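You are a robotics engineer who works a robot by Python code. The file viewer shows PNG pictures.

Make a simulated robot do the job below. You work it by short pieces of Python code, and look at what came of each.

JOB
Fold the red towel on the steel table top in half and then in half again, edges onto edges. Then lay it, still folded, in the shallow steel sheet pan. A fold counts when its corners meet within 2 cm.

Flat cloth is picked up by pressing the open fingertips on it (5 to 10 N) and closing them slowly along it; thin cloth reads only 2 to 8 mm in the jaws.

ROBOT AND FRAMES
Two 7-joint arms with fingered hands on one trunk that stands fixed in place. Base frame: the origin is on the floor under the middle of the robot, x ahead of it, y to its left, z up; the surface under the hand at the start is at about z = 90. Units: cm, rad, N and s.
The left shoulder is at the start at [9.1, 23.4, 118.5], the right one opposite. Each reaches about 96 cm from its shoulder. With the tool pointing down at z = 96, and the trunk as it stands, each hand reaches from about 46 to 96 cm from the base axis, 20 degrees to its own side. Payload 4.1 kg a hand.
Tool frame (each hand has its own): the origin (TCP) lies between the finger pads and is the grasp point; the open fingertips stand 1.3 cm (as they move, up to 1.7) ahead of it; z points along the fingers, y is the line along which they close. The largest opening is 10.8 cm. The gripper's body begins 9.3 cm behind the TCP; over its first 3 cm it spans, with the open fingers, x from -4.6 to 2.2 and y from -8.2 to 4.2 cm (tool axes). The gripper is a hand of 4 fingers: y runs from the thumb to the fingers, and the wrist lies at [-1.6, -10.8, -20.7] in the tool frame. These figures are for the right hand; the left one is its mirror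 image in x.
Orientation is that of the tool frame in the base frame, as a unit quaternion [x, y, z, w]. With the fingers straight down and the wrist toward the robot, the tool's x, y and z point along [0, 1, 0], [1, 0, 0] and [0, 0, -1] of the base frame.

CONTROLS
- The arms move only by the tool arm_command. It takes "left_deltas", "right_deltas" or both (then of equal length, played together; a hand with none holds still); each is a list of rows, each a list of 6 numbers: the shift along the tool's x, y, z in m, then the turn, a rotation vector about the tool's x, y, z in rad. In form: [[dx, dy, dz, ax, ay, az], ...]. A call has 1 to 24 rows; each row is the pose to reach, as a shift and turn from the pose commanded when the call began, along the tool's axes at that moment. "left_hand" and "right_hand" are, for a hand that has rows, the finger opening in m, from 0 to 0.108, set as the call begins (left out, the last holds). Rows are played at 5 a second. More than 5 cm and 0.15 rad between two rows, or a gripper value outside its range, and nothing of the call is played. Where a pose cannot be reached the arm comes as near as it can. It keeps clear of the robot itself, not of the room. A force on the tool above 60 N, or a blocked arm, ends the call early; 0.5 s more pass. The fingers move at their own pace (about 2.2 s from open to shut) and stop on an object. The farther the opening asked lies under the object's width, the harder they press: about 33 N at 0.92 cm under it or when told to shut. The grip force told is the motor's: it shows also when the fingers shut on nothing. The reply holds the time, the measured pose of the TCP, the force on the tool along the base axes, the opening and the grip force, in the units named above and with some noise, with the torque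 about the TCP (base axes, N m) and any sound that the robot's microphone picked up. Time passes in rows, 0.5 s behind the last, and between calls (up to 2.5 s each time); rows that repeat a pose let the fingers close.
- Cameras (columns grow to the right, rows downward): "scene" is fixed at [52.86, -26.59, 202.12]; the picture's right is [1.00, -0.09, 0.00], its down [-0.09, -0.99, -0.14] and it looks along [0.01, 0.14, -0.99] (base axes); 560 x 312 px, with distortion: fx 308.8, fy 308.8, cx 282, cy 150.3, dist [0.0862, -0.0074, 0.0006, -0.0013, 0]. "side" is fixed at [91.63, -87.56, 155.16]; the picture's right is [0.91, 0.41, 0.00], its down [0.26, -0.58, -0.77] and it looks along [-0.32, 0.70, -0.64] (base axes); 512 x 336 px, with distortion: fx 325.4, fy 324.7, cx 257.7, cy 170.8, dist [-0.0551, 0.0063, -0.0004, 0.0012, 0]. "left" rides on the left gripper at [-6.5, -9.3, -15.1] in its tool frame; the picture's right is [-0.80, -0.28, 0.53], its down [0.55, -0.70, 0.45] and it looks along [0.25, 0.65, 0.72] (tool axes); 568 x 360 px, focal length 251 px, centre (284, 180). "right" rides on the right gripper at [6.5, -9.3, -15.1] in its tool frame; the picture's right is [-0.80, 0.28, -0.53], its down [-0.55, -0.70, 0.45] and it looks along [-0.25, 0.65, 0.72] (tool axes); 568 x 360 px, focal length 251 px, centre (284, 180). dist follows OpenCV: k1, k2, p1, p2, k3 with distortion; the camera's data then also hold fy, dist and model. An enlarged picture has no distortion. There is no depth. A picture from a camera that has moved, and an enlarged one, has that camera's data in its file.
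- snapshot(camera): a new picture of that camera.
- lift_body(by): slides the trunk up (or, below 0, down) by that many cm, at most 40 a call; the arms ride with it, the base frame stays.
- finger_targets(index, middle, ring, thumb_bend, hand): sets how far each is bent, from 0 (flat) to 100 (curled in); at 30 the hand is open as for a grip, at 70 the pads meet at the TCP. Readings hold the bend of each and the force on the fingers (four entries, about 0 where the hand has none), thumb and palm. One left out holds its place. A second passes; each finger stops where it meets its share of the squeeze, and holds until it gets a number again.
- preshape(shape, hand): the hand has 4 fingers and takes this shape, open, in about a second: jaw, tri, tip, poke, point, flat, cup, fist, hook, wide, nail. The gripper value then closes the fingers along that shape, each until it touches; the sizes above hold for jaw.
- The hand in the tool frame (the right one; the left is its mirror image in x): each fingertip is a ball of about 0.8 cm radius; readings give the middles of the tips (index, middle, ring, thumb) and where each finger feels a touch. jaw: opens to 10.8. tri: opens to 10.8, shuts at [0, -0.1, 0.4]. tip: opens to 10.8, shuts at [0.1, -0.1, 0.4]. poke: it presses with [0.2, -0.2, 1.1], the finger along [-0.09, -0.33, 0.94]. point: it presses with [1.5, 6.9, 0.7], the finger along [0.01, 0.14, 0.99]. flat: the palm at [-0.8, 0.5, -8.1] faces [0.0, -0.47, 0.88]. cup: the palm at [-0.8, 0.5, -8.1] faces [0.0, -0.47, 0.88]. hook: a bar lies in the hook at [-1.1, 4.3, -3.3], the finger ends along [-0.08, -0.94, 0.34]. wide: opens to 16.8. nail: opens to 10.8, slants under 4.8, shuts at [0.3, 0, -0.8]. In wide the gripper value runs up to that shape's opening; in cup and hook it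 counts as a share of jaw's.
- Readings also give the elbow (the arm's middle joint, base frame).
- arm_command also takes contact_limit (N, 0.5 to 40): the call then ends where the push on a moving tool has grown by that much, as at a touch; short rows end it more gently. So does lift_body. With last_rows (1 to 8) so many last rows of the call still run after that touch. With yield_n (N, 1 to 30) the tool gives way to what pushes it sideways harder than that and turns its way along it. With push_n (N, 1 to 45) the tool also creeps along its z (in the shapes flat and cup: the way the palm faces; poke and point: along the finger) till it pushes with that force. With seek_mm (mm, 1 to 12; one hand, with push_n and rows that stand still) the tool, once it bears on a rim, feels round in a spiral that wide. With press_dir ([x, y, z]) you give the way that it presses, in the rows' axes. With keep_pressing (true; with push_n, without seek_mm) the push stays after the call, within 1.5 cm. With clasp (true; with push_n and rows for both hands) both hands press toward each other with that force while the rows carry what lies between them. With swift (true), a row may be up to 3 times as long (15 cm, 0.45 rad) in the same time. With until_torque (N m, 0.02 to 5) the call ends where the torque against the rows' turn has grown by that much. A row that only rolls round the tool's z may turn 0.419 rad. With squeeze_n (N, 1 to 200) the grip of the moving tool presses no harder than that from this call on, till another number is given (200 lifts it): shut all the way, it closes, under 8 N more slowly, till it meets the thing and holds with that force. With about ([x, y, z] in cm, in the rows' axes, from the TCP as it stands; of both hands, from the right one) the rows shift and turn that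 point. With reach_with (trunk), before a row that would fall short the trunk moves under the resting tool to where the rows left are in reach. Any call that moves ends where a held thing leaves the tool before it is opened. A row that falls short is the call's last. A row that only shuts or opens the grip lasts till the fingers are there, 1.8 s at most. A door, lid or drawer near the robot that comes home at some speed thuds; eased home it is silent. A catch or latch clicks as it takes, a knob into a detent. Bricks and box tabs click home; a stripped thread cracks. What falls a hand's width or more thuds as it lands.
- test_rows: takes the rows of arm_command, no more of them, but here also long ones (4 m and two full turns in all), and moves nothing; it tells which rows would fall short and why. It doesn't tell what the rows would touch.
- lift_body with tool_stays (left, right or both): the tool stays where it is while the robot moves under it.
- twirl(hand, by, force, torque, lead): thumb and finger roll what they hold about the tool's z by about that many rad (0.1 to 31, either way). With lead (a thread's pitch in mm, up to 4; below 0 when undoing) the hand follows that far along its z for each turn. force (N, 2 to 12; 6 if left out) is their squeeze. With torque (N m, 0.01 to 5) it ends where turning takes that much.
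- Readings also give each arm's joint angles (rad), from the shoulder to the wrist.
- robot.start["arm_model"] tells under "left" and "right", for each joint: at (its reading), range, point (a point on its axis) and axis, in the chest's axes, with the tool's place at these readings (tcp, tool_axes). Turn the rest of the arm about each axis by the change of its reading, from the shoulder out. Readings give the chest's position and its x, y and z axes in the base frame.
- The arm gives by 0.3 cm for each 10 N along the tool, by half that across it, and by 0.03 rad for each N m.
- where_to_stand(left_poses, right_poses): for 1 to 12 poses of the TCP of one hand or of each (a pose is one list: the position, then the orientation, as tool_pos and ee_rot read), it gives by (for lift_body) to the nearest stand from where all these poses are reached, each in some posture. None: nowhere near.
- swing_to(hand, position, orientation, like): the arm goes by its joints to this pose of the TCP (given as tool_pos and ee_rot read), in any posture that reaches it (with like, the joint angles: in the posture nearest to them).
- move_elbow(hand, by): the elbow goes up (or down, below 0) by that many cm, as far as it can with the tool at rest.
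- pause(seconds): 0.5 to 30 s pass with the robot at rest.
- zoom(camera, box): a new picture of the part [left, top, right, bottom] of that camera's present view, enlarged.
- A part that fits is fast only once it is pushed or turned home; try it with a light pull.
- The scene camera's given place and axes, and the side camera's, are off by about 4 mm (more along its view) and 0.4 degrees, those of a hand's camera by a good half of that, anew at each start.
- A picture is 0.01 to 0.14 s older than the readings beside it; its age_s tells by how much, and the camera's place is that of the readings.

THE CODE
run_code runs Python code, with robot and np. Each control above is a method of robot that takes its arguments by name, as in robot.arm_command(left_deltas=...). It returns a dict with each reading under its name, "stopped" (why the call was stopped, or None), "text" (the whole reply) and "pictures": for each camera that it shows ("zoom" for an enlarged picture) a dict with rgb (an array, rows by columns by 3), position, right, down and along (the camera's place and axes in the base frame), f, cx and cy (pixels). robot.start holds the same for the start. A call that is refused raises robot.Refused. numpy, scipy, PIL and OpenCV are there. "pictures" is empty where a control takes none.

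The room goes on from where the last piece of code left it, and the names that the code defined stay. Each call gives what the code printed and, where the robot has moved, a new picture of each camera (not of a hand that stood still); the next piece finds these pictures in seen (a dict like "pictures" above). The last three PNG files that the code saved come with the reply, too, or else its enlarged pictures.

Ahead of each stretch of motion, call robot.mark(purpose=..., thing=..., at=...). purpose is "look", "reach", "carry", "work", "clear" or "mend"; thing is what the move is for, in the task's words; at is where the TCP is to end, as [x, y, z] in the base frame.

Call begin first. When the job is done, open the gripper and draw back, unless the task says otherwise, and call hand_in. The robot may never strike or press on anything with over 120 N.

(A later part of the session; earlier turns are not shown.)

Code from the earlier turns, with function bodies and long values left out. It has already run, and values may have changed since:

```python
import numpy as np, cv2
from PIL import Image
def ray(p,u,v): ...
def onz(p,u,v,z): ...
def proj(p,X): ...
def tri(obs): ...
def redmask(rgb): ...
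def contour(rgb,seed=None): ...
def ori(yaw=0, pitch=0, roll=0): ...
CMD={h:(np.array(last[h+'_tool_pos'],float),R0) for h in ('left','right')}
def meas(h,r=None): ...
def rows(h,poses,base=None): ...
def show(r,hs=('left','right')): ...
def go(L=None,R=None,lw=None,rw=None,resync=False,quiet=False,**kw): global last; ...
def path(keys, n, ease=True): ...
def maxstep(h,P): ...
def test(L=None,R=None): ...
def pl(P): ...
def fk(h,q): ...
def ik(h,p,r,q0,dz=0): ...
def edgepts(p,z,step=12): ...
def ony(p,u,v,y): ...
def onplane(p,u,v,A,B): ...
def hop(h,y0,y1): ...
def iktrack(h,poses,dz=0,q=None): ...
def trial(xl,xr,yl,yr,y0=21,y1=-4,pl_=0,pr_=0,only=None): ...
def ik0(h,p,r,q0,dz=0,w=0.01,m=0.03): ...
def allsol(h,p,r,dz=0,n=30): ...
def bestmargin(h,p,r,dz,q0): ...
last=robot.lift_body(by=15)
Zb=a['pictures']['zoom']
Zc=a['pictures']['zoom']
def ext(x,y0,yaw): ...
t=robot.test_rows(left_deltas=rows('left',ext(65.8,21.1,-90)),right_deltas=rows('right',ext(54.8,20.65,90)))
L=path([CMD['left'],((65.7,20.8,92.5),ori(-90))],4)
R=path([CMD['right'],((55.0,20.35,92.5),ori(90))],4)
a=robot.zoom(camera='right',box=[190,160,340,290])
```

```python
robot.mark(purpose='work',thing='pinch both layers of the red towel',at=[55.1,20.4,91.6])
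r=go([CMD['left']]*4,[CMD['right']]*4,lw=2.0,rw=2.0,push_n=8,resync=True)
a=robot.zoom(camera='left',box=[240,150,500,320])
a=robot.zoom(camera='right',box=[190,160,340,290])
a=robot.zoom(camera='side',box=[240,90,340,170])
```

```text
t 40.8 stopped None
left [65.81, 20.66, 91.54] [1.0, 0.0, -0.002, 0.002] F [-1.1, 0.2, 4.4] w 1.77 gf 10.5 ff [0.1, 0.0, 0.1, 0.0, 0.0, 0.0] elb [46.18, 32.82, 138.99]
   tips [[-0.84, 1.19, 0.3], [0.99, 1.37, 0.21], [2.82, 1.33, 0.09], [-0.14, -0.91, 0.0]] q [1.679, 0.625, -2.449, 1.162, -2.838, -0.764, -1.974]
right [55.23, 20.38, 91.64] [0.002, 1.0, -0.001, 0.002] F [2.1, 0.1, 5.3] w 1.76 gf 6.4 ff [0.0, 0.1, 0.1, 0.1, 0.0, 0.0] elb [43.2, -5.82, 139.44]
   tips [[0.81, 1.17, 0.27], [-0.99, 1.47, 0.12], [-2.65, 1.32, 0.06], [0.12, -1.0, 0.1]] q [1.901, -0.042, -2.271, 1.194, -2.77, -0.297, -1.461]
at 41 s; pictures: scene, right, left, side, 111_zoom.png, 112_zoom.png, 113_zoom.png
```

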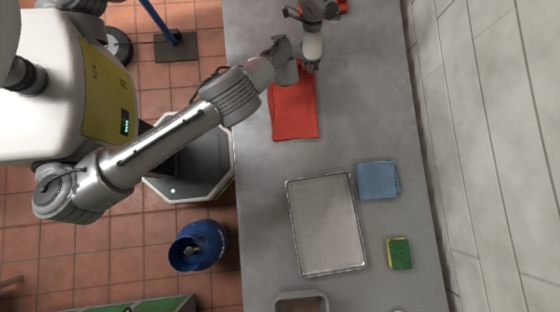

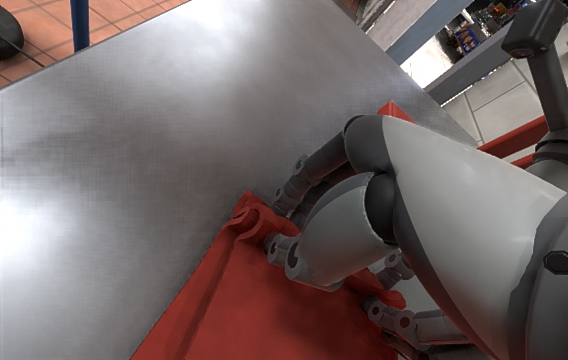

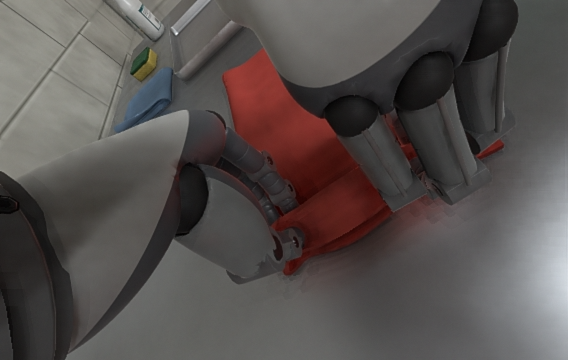

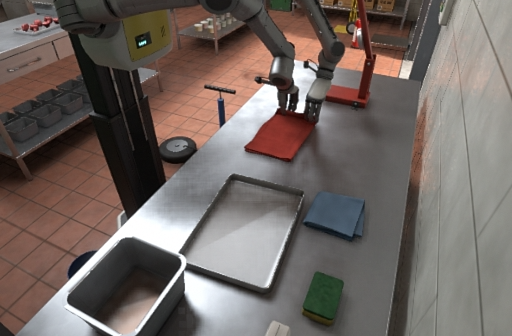

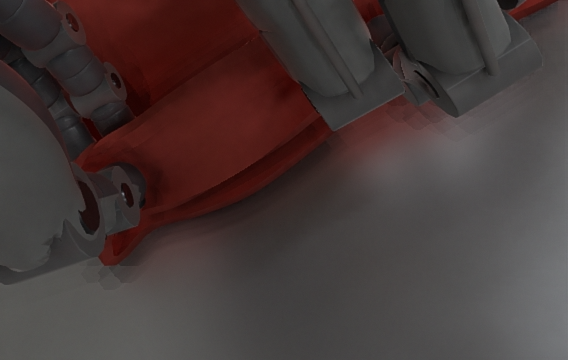

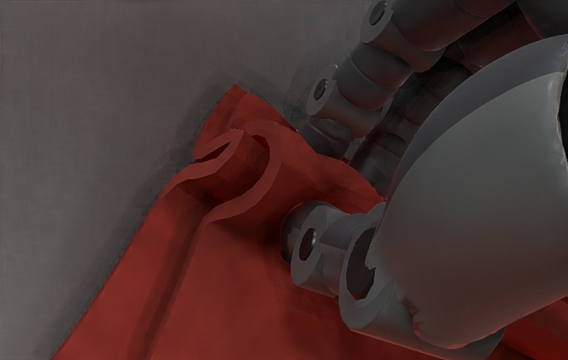

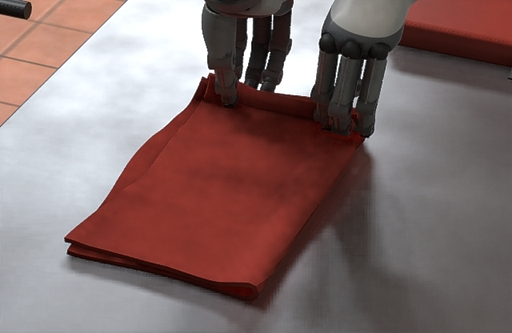

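```python
r=go([CMD['left']]*3,[CMD['right']]*3,lw=0,rw=0,resync=True)
robot.mark(purpose='work',thing='second fold of the red towel',at=[55.1,16.3,97.5])
L=path([CMD['left'],((65.8,19.6,94.2),ori(-90)),((65.8,16.6,97.5),ori(-90))],6)
R=path([CMD['right'],((55.15,19.3,94.2),ori(90)),((55.15,16.3,97.5),ori(90))],6)
r=go(L,R)
a=robot.zoom(camera='left',box=[240,150,540,340]);Zb=a['pictures']['zoom']
a=robot.zoom(camera='right',box=[170,160,370,320]);Zc=a['pictures']['zoom']
a=robot.zoom(camera='side',box=[240,90,340,170]);Za=a['pictures']['zoom']
```

```text
t 42.1 stopped None
left [65.84, 20.6, 91.63] [1.0, 0.001, -0.002, 0.002] F [-1.6, 0.2, 6.4] w 0.88 gf 32.8 ff [0.1, 0.0, 0.1, 0.0, 0.0, 0.1] elb [46.36, 32.42, 139.09]
   tips [[-0.86, 1.07, 0.33], [0.84, 1.16, 0.28], [2.81, 0.81, 0.18], [-0.16, -0.7, -0.06]] q [1.679, 0.627, -2.449, 1.162, -2.836, -0.764, -1.974]
right [55.27, 20.36, 91.9] [0.002, 1.0, 0.0, 0.002] F [3.5, 0.6, 6.3] w 0.76 gf 33.2 ff [0.0, 0.0, 0.0, 0.0, 0.0, 0.0] elb [42.94, -5.92, 139.43]
   tips [[0.79, 0.98, 0.37], [-0.96, 1.08, 0.32], [-2.79, 0.83, 0.1], [0.09, -0.77, 0.12]] q [1.901, -0.04, -2.271, 1.194, -2.77, -0.297, -1.459]
t 43.8 stopped None
left [65.59, 16.69, 97.25] [1.0, 0.0, -0.003, 0.001] F [-3.3, 0.5, 0.2] w 0.32 gf 32.9 ff [0.0, 0.0, 0.1, 0.0, 0.0, 0.1] elb [45.56, 30.44, 144.04]
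   tips [[-0.93, 1.04, 0.44], [0.95, 0.99, 0.39], [2.84, 0.37, 0.08], [-0.06, -0.71, 0.07]] q [1.826, 0.613, -2.473, 1.279, -2.808, -0.731, -1.901]
right [55.02, 16.28, 97.07] [0.002, 1.0, -0.001, 0.002] F [3.3, 0.1, 0.1] w 0.42 gf 32.3 ff [0.0, 0.0, 0.0, 0.0, 0.0, 0.0] elb [43.16, -9.11, 145.42]
   tips [[0.94, 0.9, 0.4], [-0.96, 1.08, 0.32], [-2.72, 0.67, 0.1], [0.1, -0.82, 0.21]] q [2.018, 0.096, -2.267, 1.379, -2.676, -0.3, -1.552]
at 44 s; pictures: scene, right, left, side, 117_zoom.png, 118_zoom.png, 119_zoom.png
```

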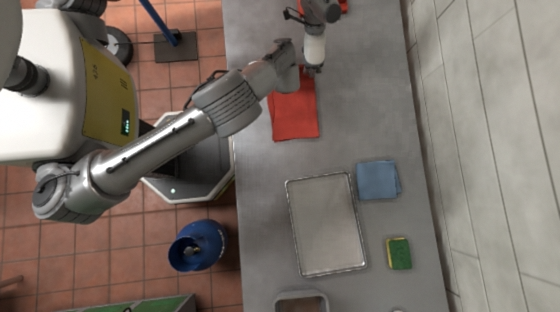

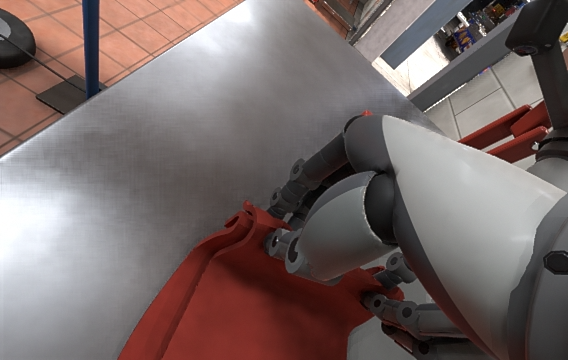

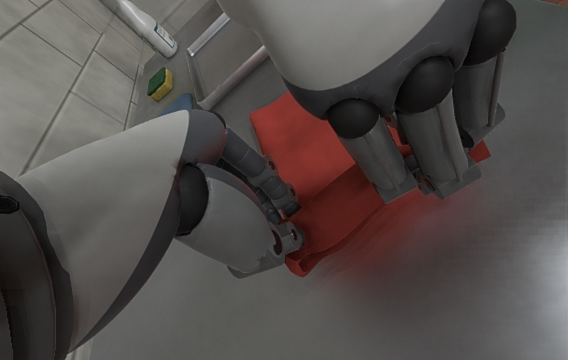

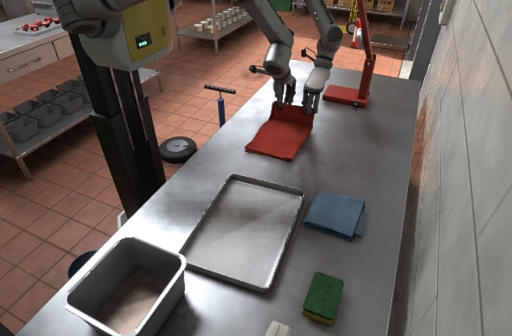

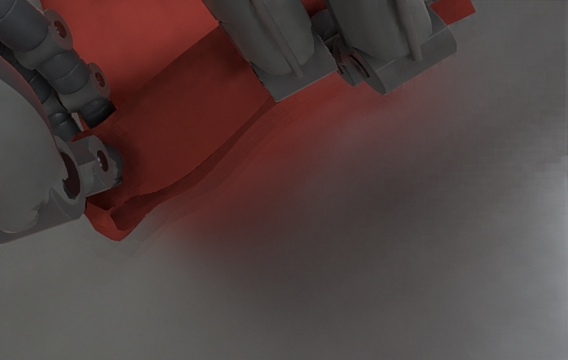

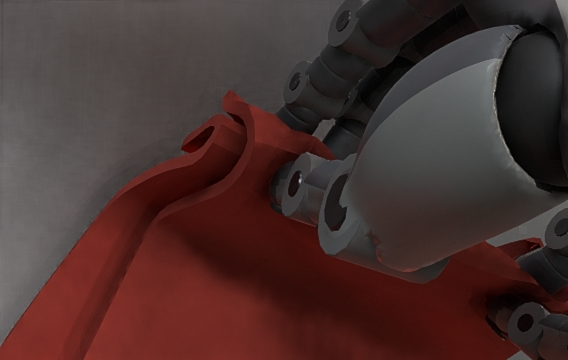

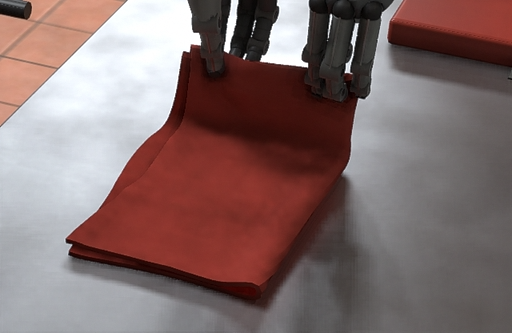

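```python
a=robot.zoom(camera='side',box=[240,135,300,168]);Za=a['pictures']['zoom']
a=robot.zoom(camera='scene',box=[262,112,332,150]);Zs=a['pictures']['zoom']
c=contour(Zs['rgb']);ap=cv2.approxPolyDP(c,3,True)[:,0]
for q in ap.tolist(): print('  ',q,onz(Zs,q[0],q[1],90.4)[:2],onz(Zs,q[0],q[1],91.1)[:2])
c=contour(Za['rgb']);ap=cv2.approxPolyDP(c,2,True)[:,0]
for q in ap.tolist(): print(' side ',q,onz(Za,q[0],q[1],90.2)[:2],onz(Za,q[0],q[1],91.1)[:2])
```

```text
[57, 0] [50.95  4.68] [50.96  4.49]
   [82, 150] [51.48 -2.51] [51.49 -2.66]
   [82, 230] [51.15 -6.24] [51.16 -6.37]
   [94, 232] [51.69 -6.39] [51.7  -6.51]
   [98, 248] [51.81 -7.14] [51.82 -7.27]
   [255, 218] [59.11 -6.42] [59.07 -6.55]
   [251, 215] [58.94 -6.27] [58.9  -6.39]
   [458, 201] [68.47 -6.5 ] [68.37 -6.62]
   [437, 0] [68.54  3.04] [68.44  2.86]
 side  [35, 129] [49.82 -6.2 ] [50.4  -7.33]
 side  [38, 137] [50.17 -6.65] [50.75 -7.77]
 side  [47, 138] [50.53 -6.56] [51.1  -7.68]
 side  [48, 141] [50.66 -6.73] [51.22 -7.85]
 side  [59, 137] [50.94 -6.3 ] [51.5  -7.43]
 side  [71, 144] [51.59 -6.54] [52.14 -7.66]
 side  [218, 180] [57.9  -6.34] [58.37 -7.47]
 side  [213, 185] [57.85 -6.73] [58.32 -7.85]
 side  [217, 184] [57.97 -6.6 ] [58.43 -7.72]
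 side  [219, 187] [58.12 -6.75] [58.58 -7.87]
 side  [269, 202] [60.28 -6.85] [60.71 -7.97]
 side  [279, 202] [60.63 -6.69] [61.06 -7.81]
 side  [282, 206] [60.84 -6.88] [61.26 -8.  ]
 side  [293, 203] [61.15 -6.53] [61.58 -7.65]
 side  [295, 209] [61.37 -6.85] [61.79 -7.97]
 side  [296, 204] [61.28 -6.54] [61.7  -7.66]
 side  [297, 207] [61.39 -6.7 ] [61.81 -7.82]
 side  [311, 207] [61.89 -6.48] [62.3 -7.6]
 side  [311, 210] [61.96 -6.66] [62.37 -7.78]
 side  [312, 208] [61.95 -6.52] [62.36 -7.65]
 side  [327, 212] [62.57 -6.52] [62.97 -7.65]
 side  [328, 215] [62.68 -6.69] [63.08 -7.81]
 side  [330, 213] [62.7  -6.54] [63.1  -7.66]
 side  [351, 218] [63.56 -6.5 ] [63.95 -7.62]
 side  [347, 222] [63.51 -6.8 ] [63.9  -7.92]
 side  [345, 219] [63.37 -6.65] [63.76 -7.78]
 side  [344, 222] [63.4  -6.85] [63.79 -7.97]
 side  [353, 221] [63.7  -6.65] [64.08 -7.77]
 side  [353, 225] [63.79 -6.88] [64.17 -8.  ]
 side  [367, 228] [64.35 -6.84] [64.73 -7.96]
 side  [356, 230] [64.01 -7.13] [64.39 -8.25]
 side  [397, 244] [65.75 -7.31] [66.11 -8.42]
 side  [435, 250] [67.2  -7.06] [67.54 -8.18]
 side  [436, 253] [67.3  -7.22] [67.63 -8.34]
 side  [429, 256] [67.12 -7.51] [67.46 -8.62]
 side  [422, 266] [67.09 -8.2 ] [67.43 -9.3 ]
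 side  [396, 259] [66.04 -8.2 ] [66.39 -9.3 ]
 side  [411, 266] [66.71 -8.37] [67.05 -9.46]
 side  [446, 274] [68.08 -8.28] [68.4  -9.38]
 side  [471, 232] [68.08 -5.43] [68.41 -6.57]
 side  [503, 189] [68.31 -2.3 ] [68.63 -3.48]
 side  [511, 183] [68.47 -1.8 ] [68.79 -2.98]
 side  [511, 0] [64.25 10.76] [64.63  9.4 ]
 side  [146, 0] [49.96  4.32] [50.54  3.05]
 side  [102, 70] [50.5  -1.28] [51.07 -2.47]
at 44 s; pictures: 121_zoom.png, 122_zoom.png
```

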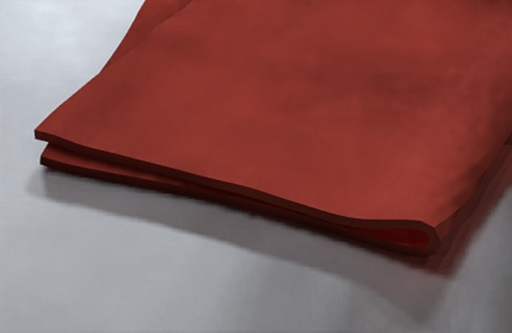

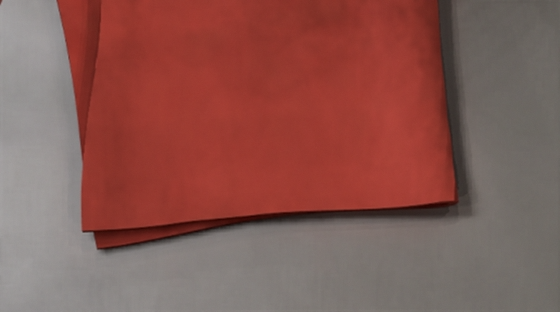

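```python
CMD['left']=(np.array([65.7,16.65,97.25]),ori(-90));CMD['right']=(np.array([55.0,16.3,97.1]),ori(90))
robot.mark(purpose='work',thing='second fold of the red towel',at=[54.8,-0.9,93.8])
L=path([CMD['left'],((65.4,9.6,100.4),ori(-90)),((65.3,4.3,98.1),ori(-90)),((65.3,-0.4,93.8),ori(-90))],16)
R=path([CMD['right'],((54.9,9.2,100.4),ori(90)),((54.85,3.8,98.1),ori(90)),((54.85,-0.9,93.8),ori(90))],16)
t=robot.test_rows(left_deltas=rows('left',L),right_deltas=rows('right',R));print(t['text'][:200])
if 'every row' in t['text']:
    r=go(L,R)
    a=robot.zoom(camera='side',box=[238,110,318,170]);Za=a['pictures']['zoom']
    a=robot.zoom(camera='scene',box=[255,85,345,150]);Zs=a['pictures']['zoom']
```

```text
every row is in reach
left fingertips at the last pose, as now bent (base frame): [[64.4, -1.3, 93.3], [66.2, -1.3, 93.4], [68.1, -0.7, 93.7], [65.2, 0.4, 93.7]]
right fingertips at the last pose, as 
t 47.5 stopped None
left [65.26, -0.52, 93.9] [1.0, 0.0, -0.003, 0.0] F [-2.0, 0.2, 0.5] w 0.03 gf 33.1 ff [0.1, 0.1, 0.1, 0.0, 0.0, 0.0] elb [46.92, 19.29, 140.72]
   tips [[-0.88, 1.16, 0.48], [0.85, 0.92, 0.5], [2.81, 0.19, 0.0], [-0.1, -0.68, 0.13]] q [1.815, 0.304, -2.395, 1.169, -2.754, -0.585, -1.73]
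right [54.84, -0.92, 93.86] [0.002, 1.0, 0.0, 0.001] F [2.0, 0.7, 1.1] w 0.08 gf 32.9 ff [0.0, 0.0, 0.0, 0.1, 0.1, 0.0] elb [46.08, -22.74, 144.66]
   tips [[0.95, 0.89, 0.47], [-1.05, 1.04, 0.44], [-2.81, 0.48, 0.04], [0.07, -0.84, 0.33]] q [1.888, 0.431, -2.354, 1.599, -2.592, -0.302, -1.965]
at 48 s; pictures: scene, right, left, side, 125_zoom.png, 126_zoom.png
```

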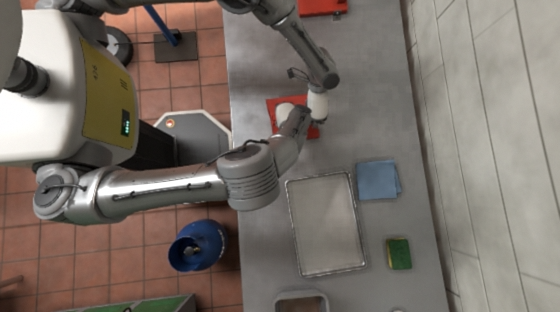

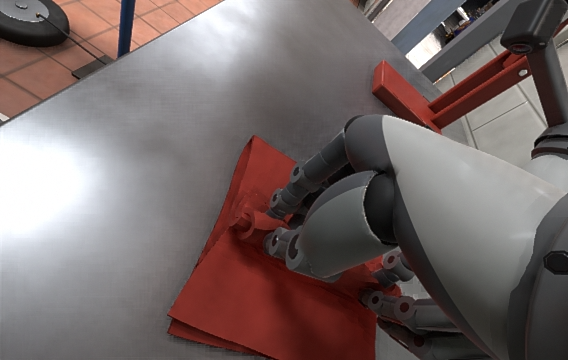

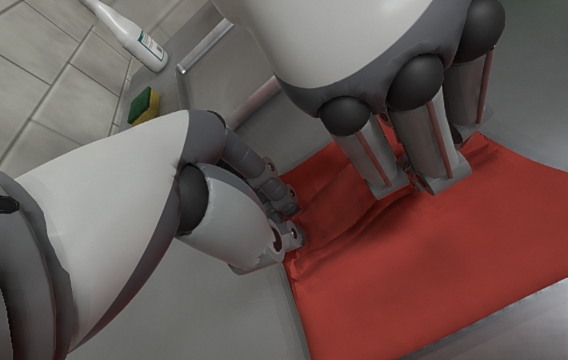

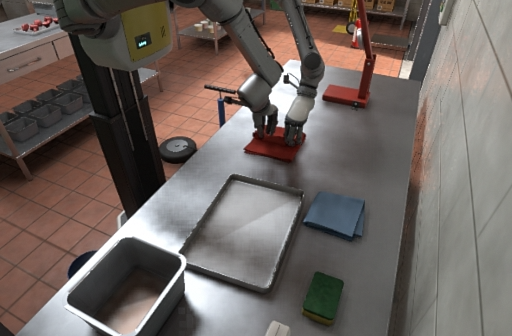

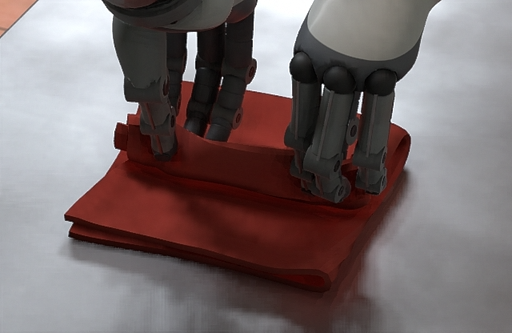

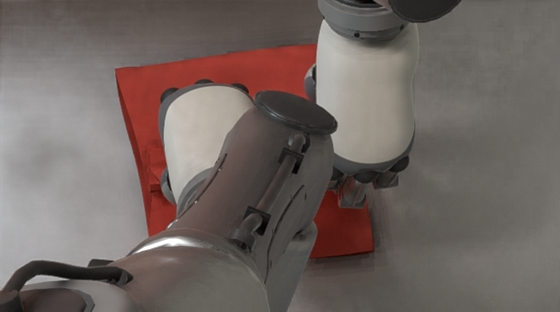

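```python
for q in [(116,68),(200,56),(315,43),(373,251),(320,257),(150,232)]: print(q,onz(Zs,*q,91.5),onz(Zs,*q,90.6))
a=robot.zoom(camera='right',box=[150,120,330,345]);Zc=a['pictures']['zoom']
a=robot.zoom(camera='side',box=[285,120,315,165]);Zd=a['pictures']['zoom']
Lp=seen['left']
for q in [(330,360),(400,339),(480,311),(566,279)]: print('L loop',onz(Lp,*q,91.0))
```

```text
(116, 68) [50.17  9.14 91.5 ] [50.15  9.43 90.6 ]
(200, 56) [56.71  9.49 91.5 ] [56.74  9.78 90.6 ]
(315, 43) [65.65  9.7  91.5 ] [65.76 10.   90.6 ]
(373, 251) [68.32 -6.96 91.5 ] [68.44 -6.8  90.6 ]
(320, 257) [64.28 -7.05 91.5 ] [64.37 -6.89 90.6 ]
(150, 232) [51.64 -3.94 91.5 ] [51.63 -3.75 90.6 ]
L loop [66.58  7.47 91.  ]
L loop [62.01  7.86 91.  ]
L loop [57.57  8.09 91.  ]
L loop [53.51  8.22 91.  ]
at 48 s; pictures: 128_zoom.png, 129_zoom.png
```

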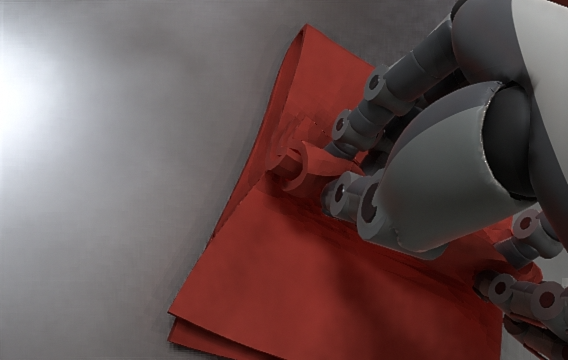

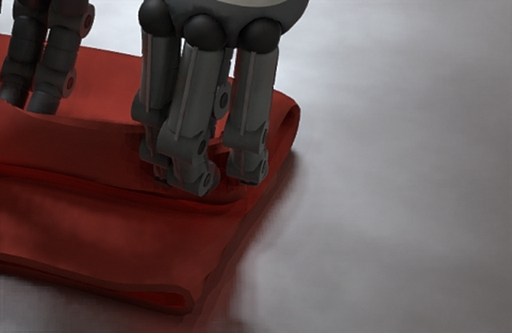

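```python
robot.mark(purpose='work',thing='let go of the red towel, second fold',at=[54.85,-1.9,94.8])
L=path([CMD['left'],((65.3,-0.9,94.6),ori(-90)),((65.3,-1.4,94.8),ori(-90))],4,ease=False)
R=path([CMD['right'],((54.9,-1.4,94.6),ori(90)),((54.9,-1.9,94.8),ori(90))],4,ease=False)
L+=[L[-1]]*4;R+=[R[-1]]*4
r=go(L,R,lw=9,rw=9)
a=robot.zoom(camera='side',box=[238,110,318,170]);Za=a['pictures']['zoom']
a=robot.zoom(camera='right',box=[150,120,330,345]);Zc=a['pictures']['zoom']
```

```text
t 50.0 stopped None
left [65.3, -1.19, 94.82] [1.0, 0.0, -0.002, 0.0] F [-0.6, 0.3, 0.1] w 9.14 gf 0.0 ff [0.1, 0.1, 0.0, 0.0, 0.0, 0.1] elb [46.57, 18.51, 141.51]
   tips [[-0.92, 5.27, 0.49], [1.06, 5.34, 0.43], [2.81, 5.25, 0.03], [0.54, -5.31, 0.3]] q [1.838, 0.295, -2.393, 1.173, -2.751, -0.586, -1.714]
right [54.86, -1.97, 94.79] [0.001, 1.0, -0.001, 0.001] F [0.0, 0.4, 0.0] w 8.88 gf 0.0 ff [0.0, 0.0, 0.0, 0.0, 0.1, 0.0] elb [46.07, -23.39, 145.32]
   tips [[0.92, 5.27, 0.34], [-0.88, 5.29, 0.41], [-2.75, 5.26, 0.03], [-0.6, -5.28, 0.28]] q [1.908, 0.454, -2.365, 1.62, -2.595, -0.314, -1.967]
at 50 s; pictures: scene, right, left, side, 131_zoom.png, 132_zoom.png
```

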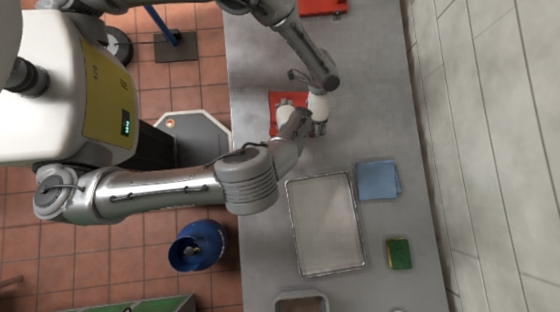

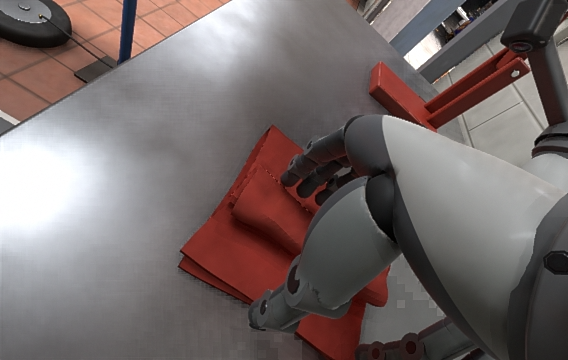

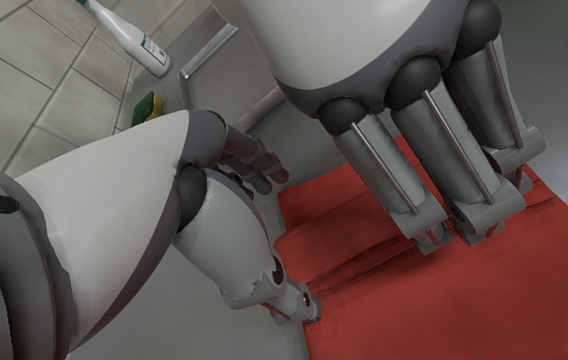

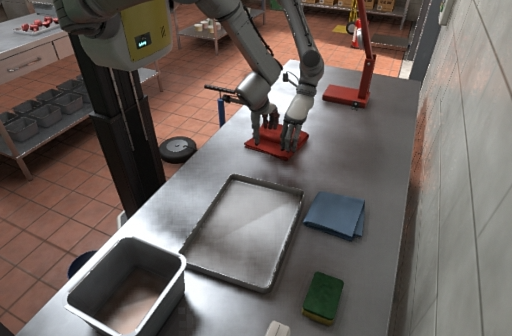

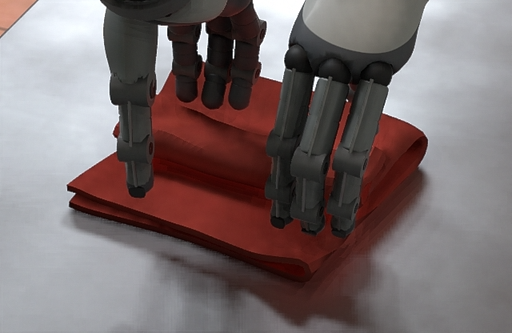

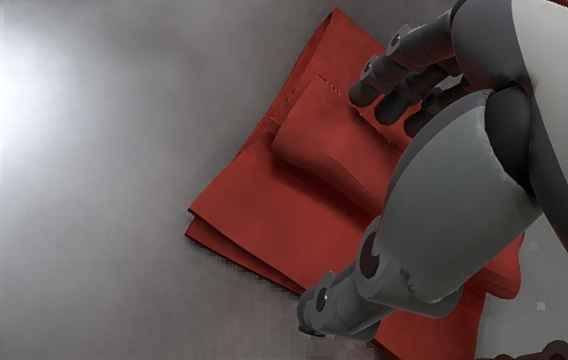

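```python
a=robot.zoom(camera='scene',box=[255,85,345,150]);Zs=a['pictures']['zoom']
a=robot.zoom(camera='left',box=[250,150,568,360]);Zb=a['pictures']['zoom']
a=robot.zoom(camera='right',box=[210,115,330,240]);Zd=a['pictures']['zoom']
print('NR',onz(Zc,186,235,90.2),onz(Za,69,206,90.2),'FR',onz(Zc,188,209,91.1),onz(Za,67,186,91.1),'loop1 end',onz(Za,309,272,90.7))
print('fold2 near end',onz(Zc,337,8,92),'far end',onz(Za,427,143,91.6))
print('flap corner',onz(Zc,317,75,92.8),'flap edge',onz(Zc,400,150,92.8),'apex',onz(Zc,271,150,93),onz(Zc,370,215,92.5))
```

```text
NR [50.32 -6.22 90.2 ] [49.84 -6.18 90.2 ] FR [49.73 -5.48 91.1 ] [49.36 -5.44 91.1 ] loop1 end [65.99 -7.01 90.7 ]
fold2 near end [51.06 10.54 92.  ] far end [68.54  7.69 91.6 ]
flap corner [51.79  3.72 92.8 ] flap edge [58.25  2.55 92.8 ] apex [51.42 -1.97 93.  ] [57.68 -1.93 92.5 ]
at 50 s; pictures: 134_zoom.png, 135_zoom.png, 136_zoom.png
```

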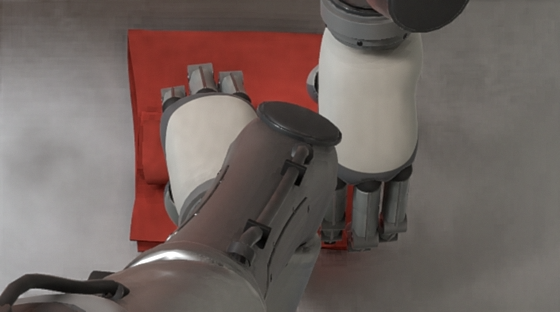

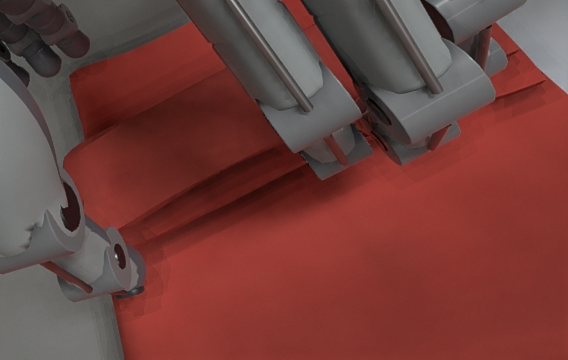

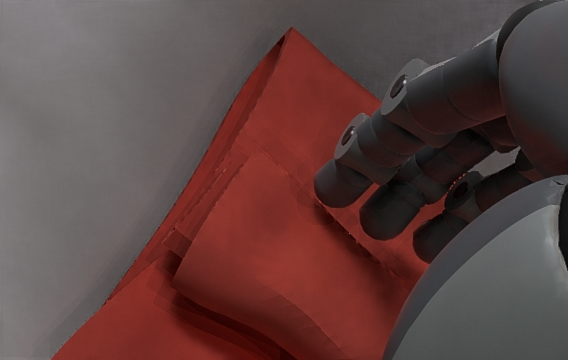

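```python
for nm,qs_,z in (('lower edge',[(143,250),(220,217),(303,180),(497,96),(543,82)],92.2),('upper edge',[(128,228),(200,180),(280,148),(520,50)],92.9),('apex',[(64,160),(150,110),(225,68)],93.3),('far side',[(115,300),(124,358)],92)):
    print(nm,[onz(Zb,*q,z)[:2] for q in qs_])
print('lower corner',tri([(Zb,543,82),(Zd,238,137)]),'upper corner',tri([(Zb,520,50),(Zd,258,150)]))
a=robot.zoom(camera='side',box=[283,125,313,162]);Ze=a['pictures']['zoom']
a=robot.zoom(camera='side',box=[243,120,283,150]);Zf=a['pictures']['zoom']
for h in('left','right'):
    P,Rr=meas(h);print(h,[P+Rr.apply(t) for t in last[h+'_fingertips']])
```

```text
lower edge [array([65.59,  2.88]), array([62.11,  3.1 ]), array([58.75,  3.27]), array([52.24,  3.66]), array([51.05,  3.89])]
upper edge [array([65.6 ,  2.05]), array([62.01,  1.73]), array([58.78,  2.11]), array([51.02,  2.94])]
apex [array([67.34, -2.01]), array([62.51, -1.9 ]), array([58.79, -1.75])]
far side [array([67.58,  4.03]), array([67.94,  5.95])]
lower corner (array([51.15,  3.96, 92.48]), [0.03, 0.03]) upper corner (array([51.52,  3.09, 93.65]), [0.16, 0.16])
left [array([64.38, -6.46, 94.33]), array([66.36, -6.53, 94.39]), array([68.11, -6.44, 94.78]), array([65.84,  4.12, 94.52])]
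right [array([53.95,  3.3 , 94.44]), array([55.75,  3.32, 94.37]), array([57.62,  3.28, 94.75]), array([55.45, -7.25, 94.52])]
at 50 s; pictures: 137_zoom.png, 138_zoom.png
```

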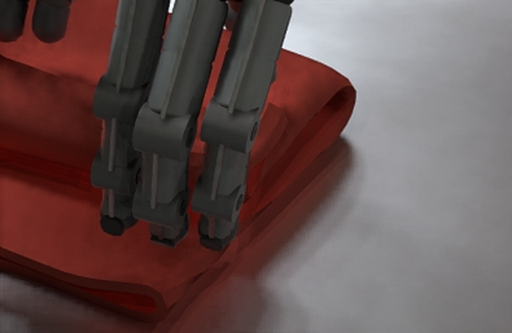

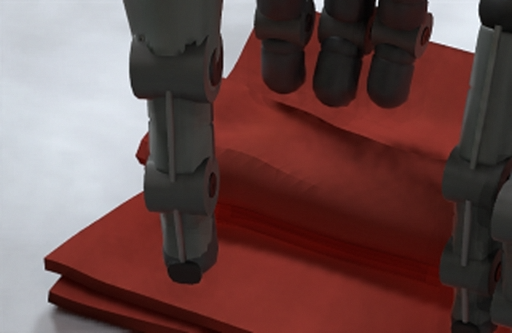

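```python
robot.mark(purpose='work',thing='brush the flap of the red towel out flat',at=[54.4,-7.3,93.5])
L=path([CMD['left'],((65.1,-0.6,94.6),ori(-90)),((65.0,-0.6,93.7),ori(-90))],4)
R=path([CMD['right'],((55.0,0.0,94.7),ori(90)),((55.0,0.2,93.8),ori(90))],4)
L+=path([L[-1],((64.8,-2.8,93.5),ori(-90)),((64.3,-8.0,93.45),ori(-90))],11,ease=False)
R+=path([R[-1],((54.8,-2.0,93.55),ori(90)),((54.3,-7.3,93.5),ori(90))],11,ease=False)
t=robot.test_rows(left_deltas=rows('left',L),right_deltas=rows('right',R));print(t['text'][:200])
if 'every row' in t['text']:
    r=go(L,R)
    a=robot.zoom(camera='side',box=[238,110,318,170]);Za=a['pictures']['zoom']
    a=robot.zoom(camera='right',box=[170,70,370,290]);Zc=a['pictures']['zoom']
```

```text
every row is in reach
left fingertips at the last pose, as now bent (base frame): [[63.4, -13.2, 92.9], [65.3, -13.2, 93.0], [67.1, -13.2, 93.4], [64.9, -2.6, 93.1]]
right fingertips at the last pose,
t 53.6 stopped None
left [64.37, -7.9, 93.54] [1.0, 0.0, -0.002, -0.001] F [-0.2, -0.3, -0.2] w 9.14 gf 0.1 ff [0.0, 0.0, 0.0, 0.0, 0.0, 0.0] elb [45.96, 13.93, 139.4]
   tips [[-0.92, 5.27, 0.49], [1.06, 5.34, 0.43], [2.81, 5.25, 0.03], [0.54, -5.31, 0.3]] q [1.834, 0.162, -2.377, 1.094, -2.742, -0.552, -1.63]
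right [54.37, -7.37, 93.41] [0.001, 1.0, -0.001, 0.001] F [0.2, -1.0, 0.3] w 8.88 gf 0.2 ff [0.0, 0.1, 0.1, 0.0, 0.0, 0.0] elb [45.86, -27.77, 144.76]
   tips [[0.92, 5.27, 0.34], [-0.88, 5.29, 0.41], [-2.75, 5.26, 0.03], [-0.6, -5.28, 0.28]] q [1.857, 0.56, -2.386, 1.663, -2.635, -0.321, -2.044]
at 54 s; pictures: scene, right, left, side, 141_zoom.png, 142_zoom.png
```

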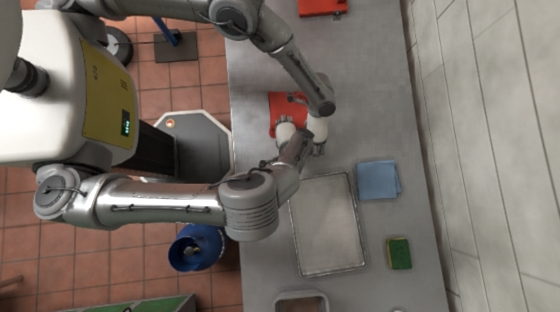

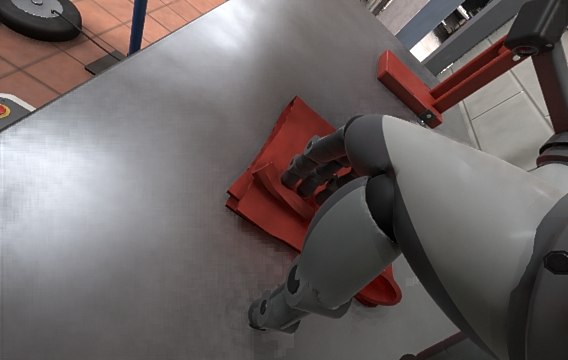

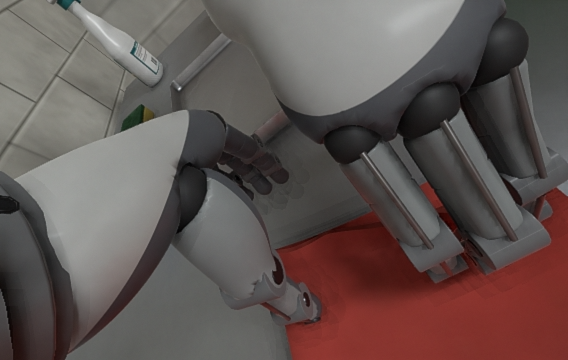

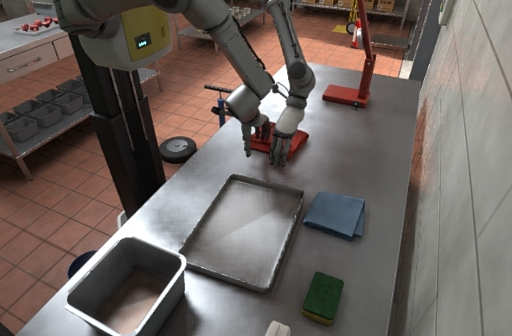

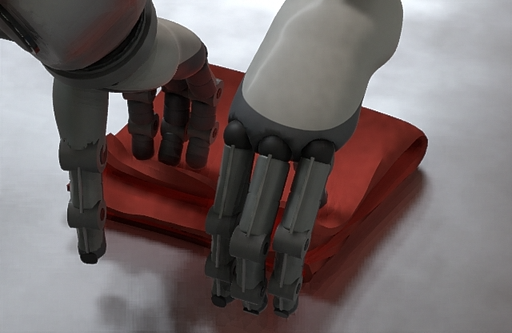

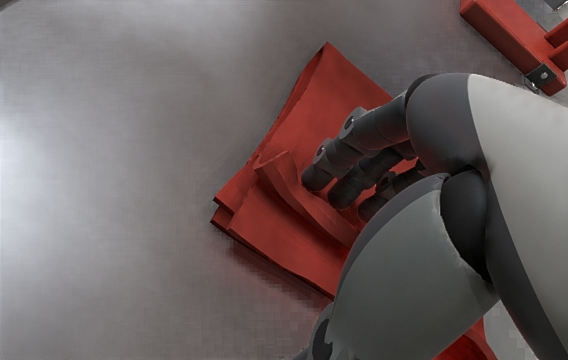

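```python
a=robot.zoom(camera='right',box=[215,140,335,250]);Zd=a['pictures']['zoom']
a=robot.zoom(camera='side',box=[243,125,293,165]);Zf=a['pictures']['zoom']
a=robot.zoom(camera='left',box=[260,170,460,330]);Zb=a['pictures']['zoom']
```

```text
at 54 s; pictures: 144_zoom.png, 145_zoom.png, 146_zoom.png
```

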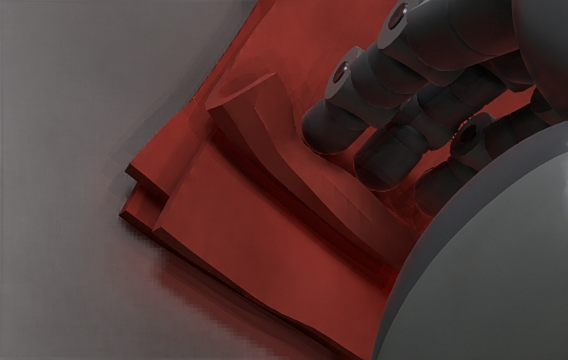

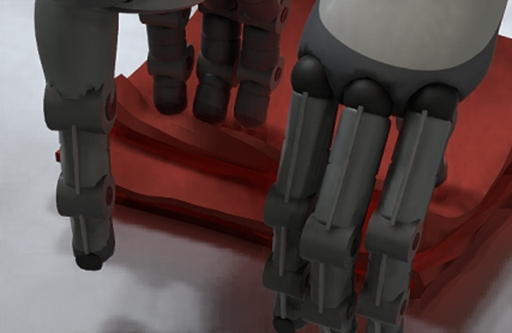

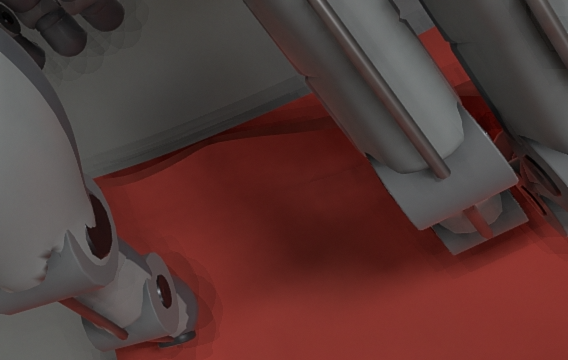

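```python
robot.mark(purpose='work',thing='brush the flap of the red towel out flat',at=[53.9,-10.8,93.5])
L=path([CMD['left'],((64.6,-7.5,96),ori(-90)),((66,-4,100),ori(-90))],7)
R=path([CMD['right'],((53.9,-10.8,93.5),ori(90))],7,ease=False)
t=robot.test_rows(left_deltas=rows('left',L),right_deltas=rows('right',R));print(t['text'][:200])
if 'every row' in t['text']:
    r=go(L,R)
    a=robot.zoom(camera='side',box=[238,110,318,170]);Za=a['pictures']['zoom']
    a=robot.zoom(camera='right',box=[220,110,360,240]);Zc=a['pictures']['zoom']
```

```text
every row is in reach
left fingertips at the last pose, as now bent (base frame): [[65.1, -9.2, 99.5], [67.0, -9.2, 99.6], [68.8, -9.2, 100.0], [66.6, 1.4, 99.7]]
right fingertips at the last pose, as
t 55.7 stopped None
left [65.94, -3.95, 100.0] [1.0, 0.0, -0.002, 0.0] F [0.8, -0.1, -0.8] w 9.14 gf 0.0 ff [0.0, 0.1, 0.1, 0.0, 0.1, 0.0] elb [45.85, 16.96, 144.77]
   tips [[-0.92, 5.27, 0.49], [1.06, 5.34, 0.43], [2.81, 5.25, 0.03], [0.54, -5.31, 0.3]] q [1.936, 0.274, -2.396, 1.169, -2.744, -0.632, -1.628]
right [53.93, -10.95, 93.34] [0.001, 1.0, -0.001, 0.001] F [0.7, -1.1, 0.1] w 8.88 gf 0.0 ff [0.0, 0.0, 0.1, 0.0, 0.0, 0.0] elb [45.38, -30.81, 145.19]
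   tips [[0.92, 5.27, 0.34], [-0.88, 5.29, 0.41], [-2.75, 5.26, 0.03], [-0.6, -5.28, 0.28]] q [1.845, 0.63, -2.41, 1.691, -2.66, -0.34, -2.082]
at 56 s; pictures: scene, right, left, side, 149_zoom.png, 150_zoom.png
```

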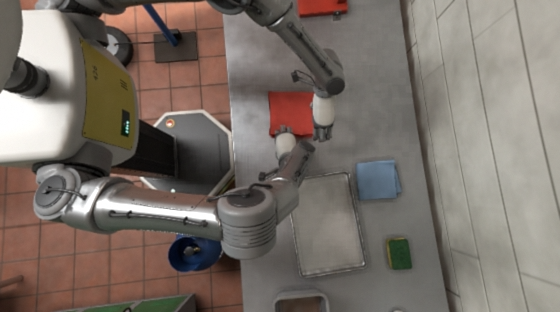

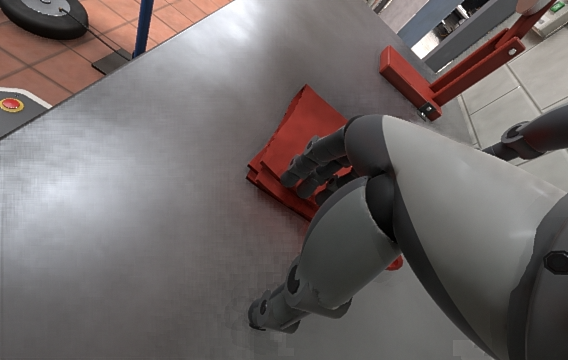

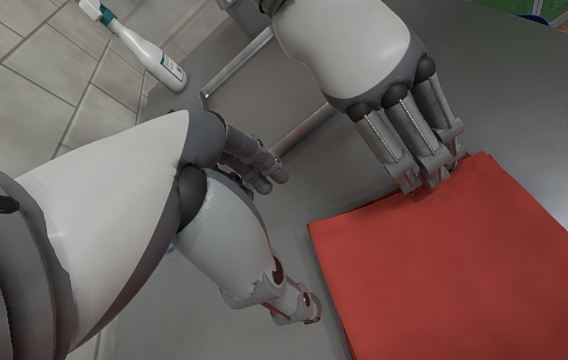

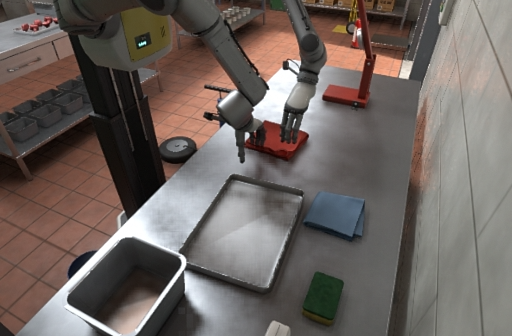

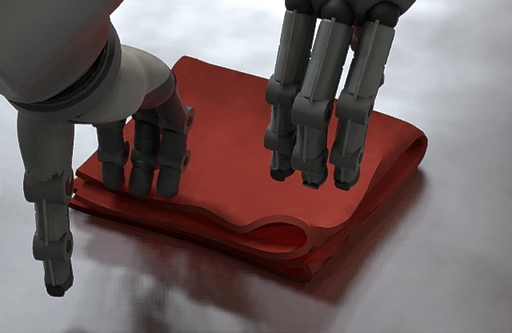

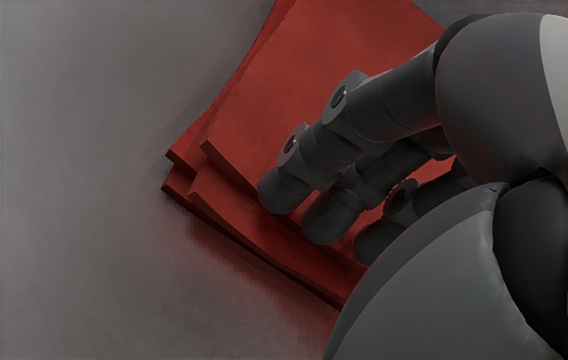

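```python
a=robot.zoom(camera='right',box=[240,152,290,194]);Zc=a['pictures']['zoom']
a=robot.zoom(camera='left',box=[440,135,520,185]);Zb=a['pictures']['zoom']
a=robot.zoom(camera='scene',box=[258,86,338,146]);Zs=a['pictures']['zoom']
Lp=seen['left']
```

```text
at 56 s; pictures: 152_zoom.png, 153_zoom.png, 154_zoom.png
```

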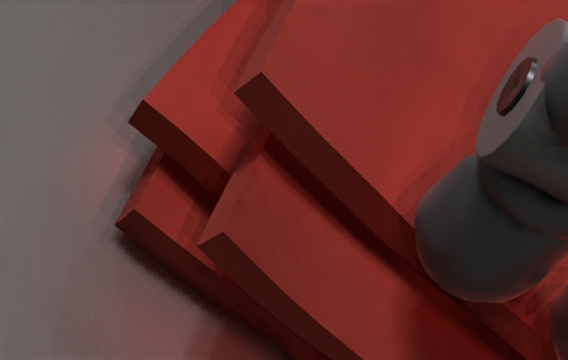

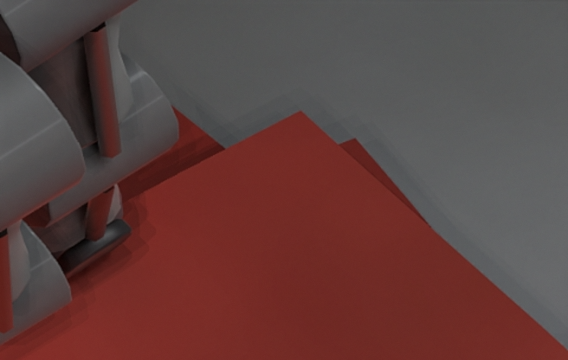

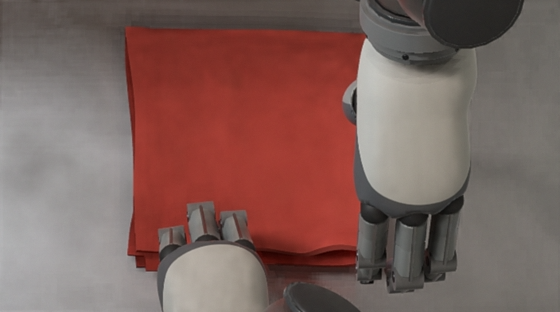

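```python
print('NR',tri([(Zc,133,209),(Zs,135,267)]))
print('FR',tri([(Zc,143,100),(Zs,127,254),(Zb,353,139)]))
print('FL',tri([(Zc,224,232),(Zs,146,270)]))
print('NL',tri([(Zc,262,72),(Zs,136,250),(Zb,301,112)]))
print('fold2 near',onz(Zs,125,27,91.8),onz(Zs,362,33,91.8),'far corner',onz(Za,427,143,91.6),'loop1 ends',onz(Za,309,272,90.7),onz(Za,311,232,92.3),onz(Lp,308,224,92.3))
a=robot.zoom(camera='side',box=[262,138,302,164]);Ze=a['pictures']['zoom']
```

```text
NR (array([50.51, -4.82, 88.75]), [0.06, 0.06])
FR (array([49.83, -4.92, 91.23]), [0.44, 0.64, 0.35])
FL (array([51.3 , -5.36, 90.02]), [0.07, 0.07])
NL (array([50.53, -4.92, 92.61]), [0.41, 0.59, 0.34])
fold2 near [51.32 12.01 91.8 ] [68.09 10.   91.8 ] far corner [68.54  7.69 91.6 ] loop1 ends [65.99 -7.01 90.7 ] [65.39 -5.31 92.3 ] [66.85 -8.11 92.3 ]
at 56 s; pictures: 155_zoom.png
```

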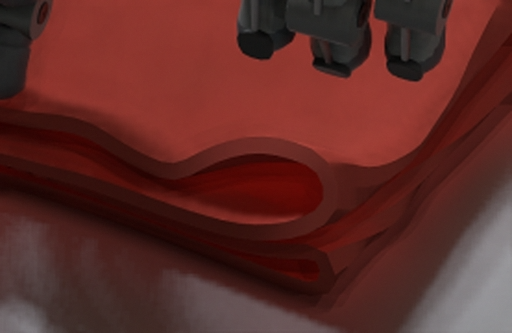

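```python
for nm,a_,b_,z in (('NR',(133,209),(135,267),90.45),('FR',(143,100),(127,254),91.1),('FL',(224,232),(146,270),91.75),('NL',(262,72),(136,250),92.45)):
    print(nm,onz(Zc,*a_,z),onz(Zs,*b_,z))
print('upper loop end',tri([(Ze,328,185),(Lp,308,226)]))
print('lower loop end',onz(Ze,326,275,90.7))
```

```text
NR [50.29 -6.16 90.45] [50.49 -5.13 90.45]
FR [49.73 -5.39 91.1 ] [50.02 -4.27 91.1 ]
FL [51.   -6.78 91.75] [51.26 -5.66 91.75]
NL [50.46 -5.34 92.45] [50.71 -4.32 92.45]
upper loop end (array([66.23, -7.24, 93.61]), [0.31, 0.31])
lower loop end [66.03 -7.24 90.7 ]
at 56 s; pictures: none, as the robot has not moved
```

```python
a=robot.zoom(camera='right',box=[240,150,330,235]);Zc=a['pictures']['zoom']
a=robot.zoom(camera='side',box=[243,134,279,158]);Ze=a['pictures']['zoom']
def enh(p,name,g=0.6):
    im=(255*(p['rgb'].astype(float)/p['rgb'].max())**g).astype(np.uint8)
    Image.fromarray(im).resize((im.shape[1]*2,im.shape[0]*2),Image.LANCZOS).save(name)
enh(Zc,'a.png');enh(Ze,'b.png')
P,Rr=meas('right');print([P+Rr.apply(t) for t in last['right_fingertips']])
```

```text
[array([53.02, -5.68, 92.99]), array([54.82, -5.66, 92.92]), array([56.69, -5.7 , 93.3 ]), array([ 54.52, -16.23,  93.07])]
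at 56 s; pictures: a.png, b.png
```

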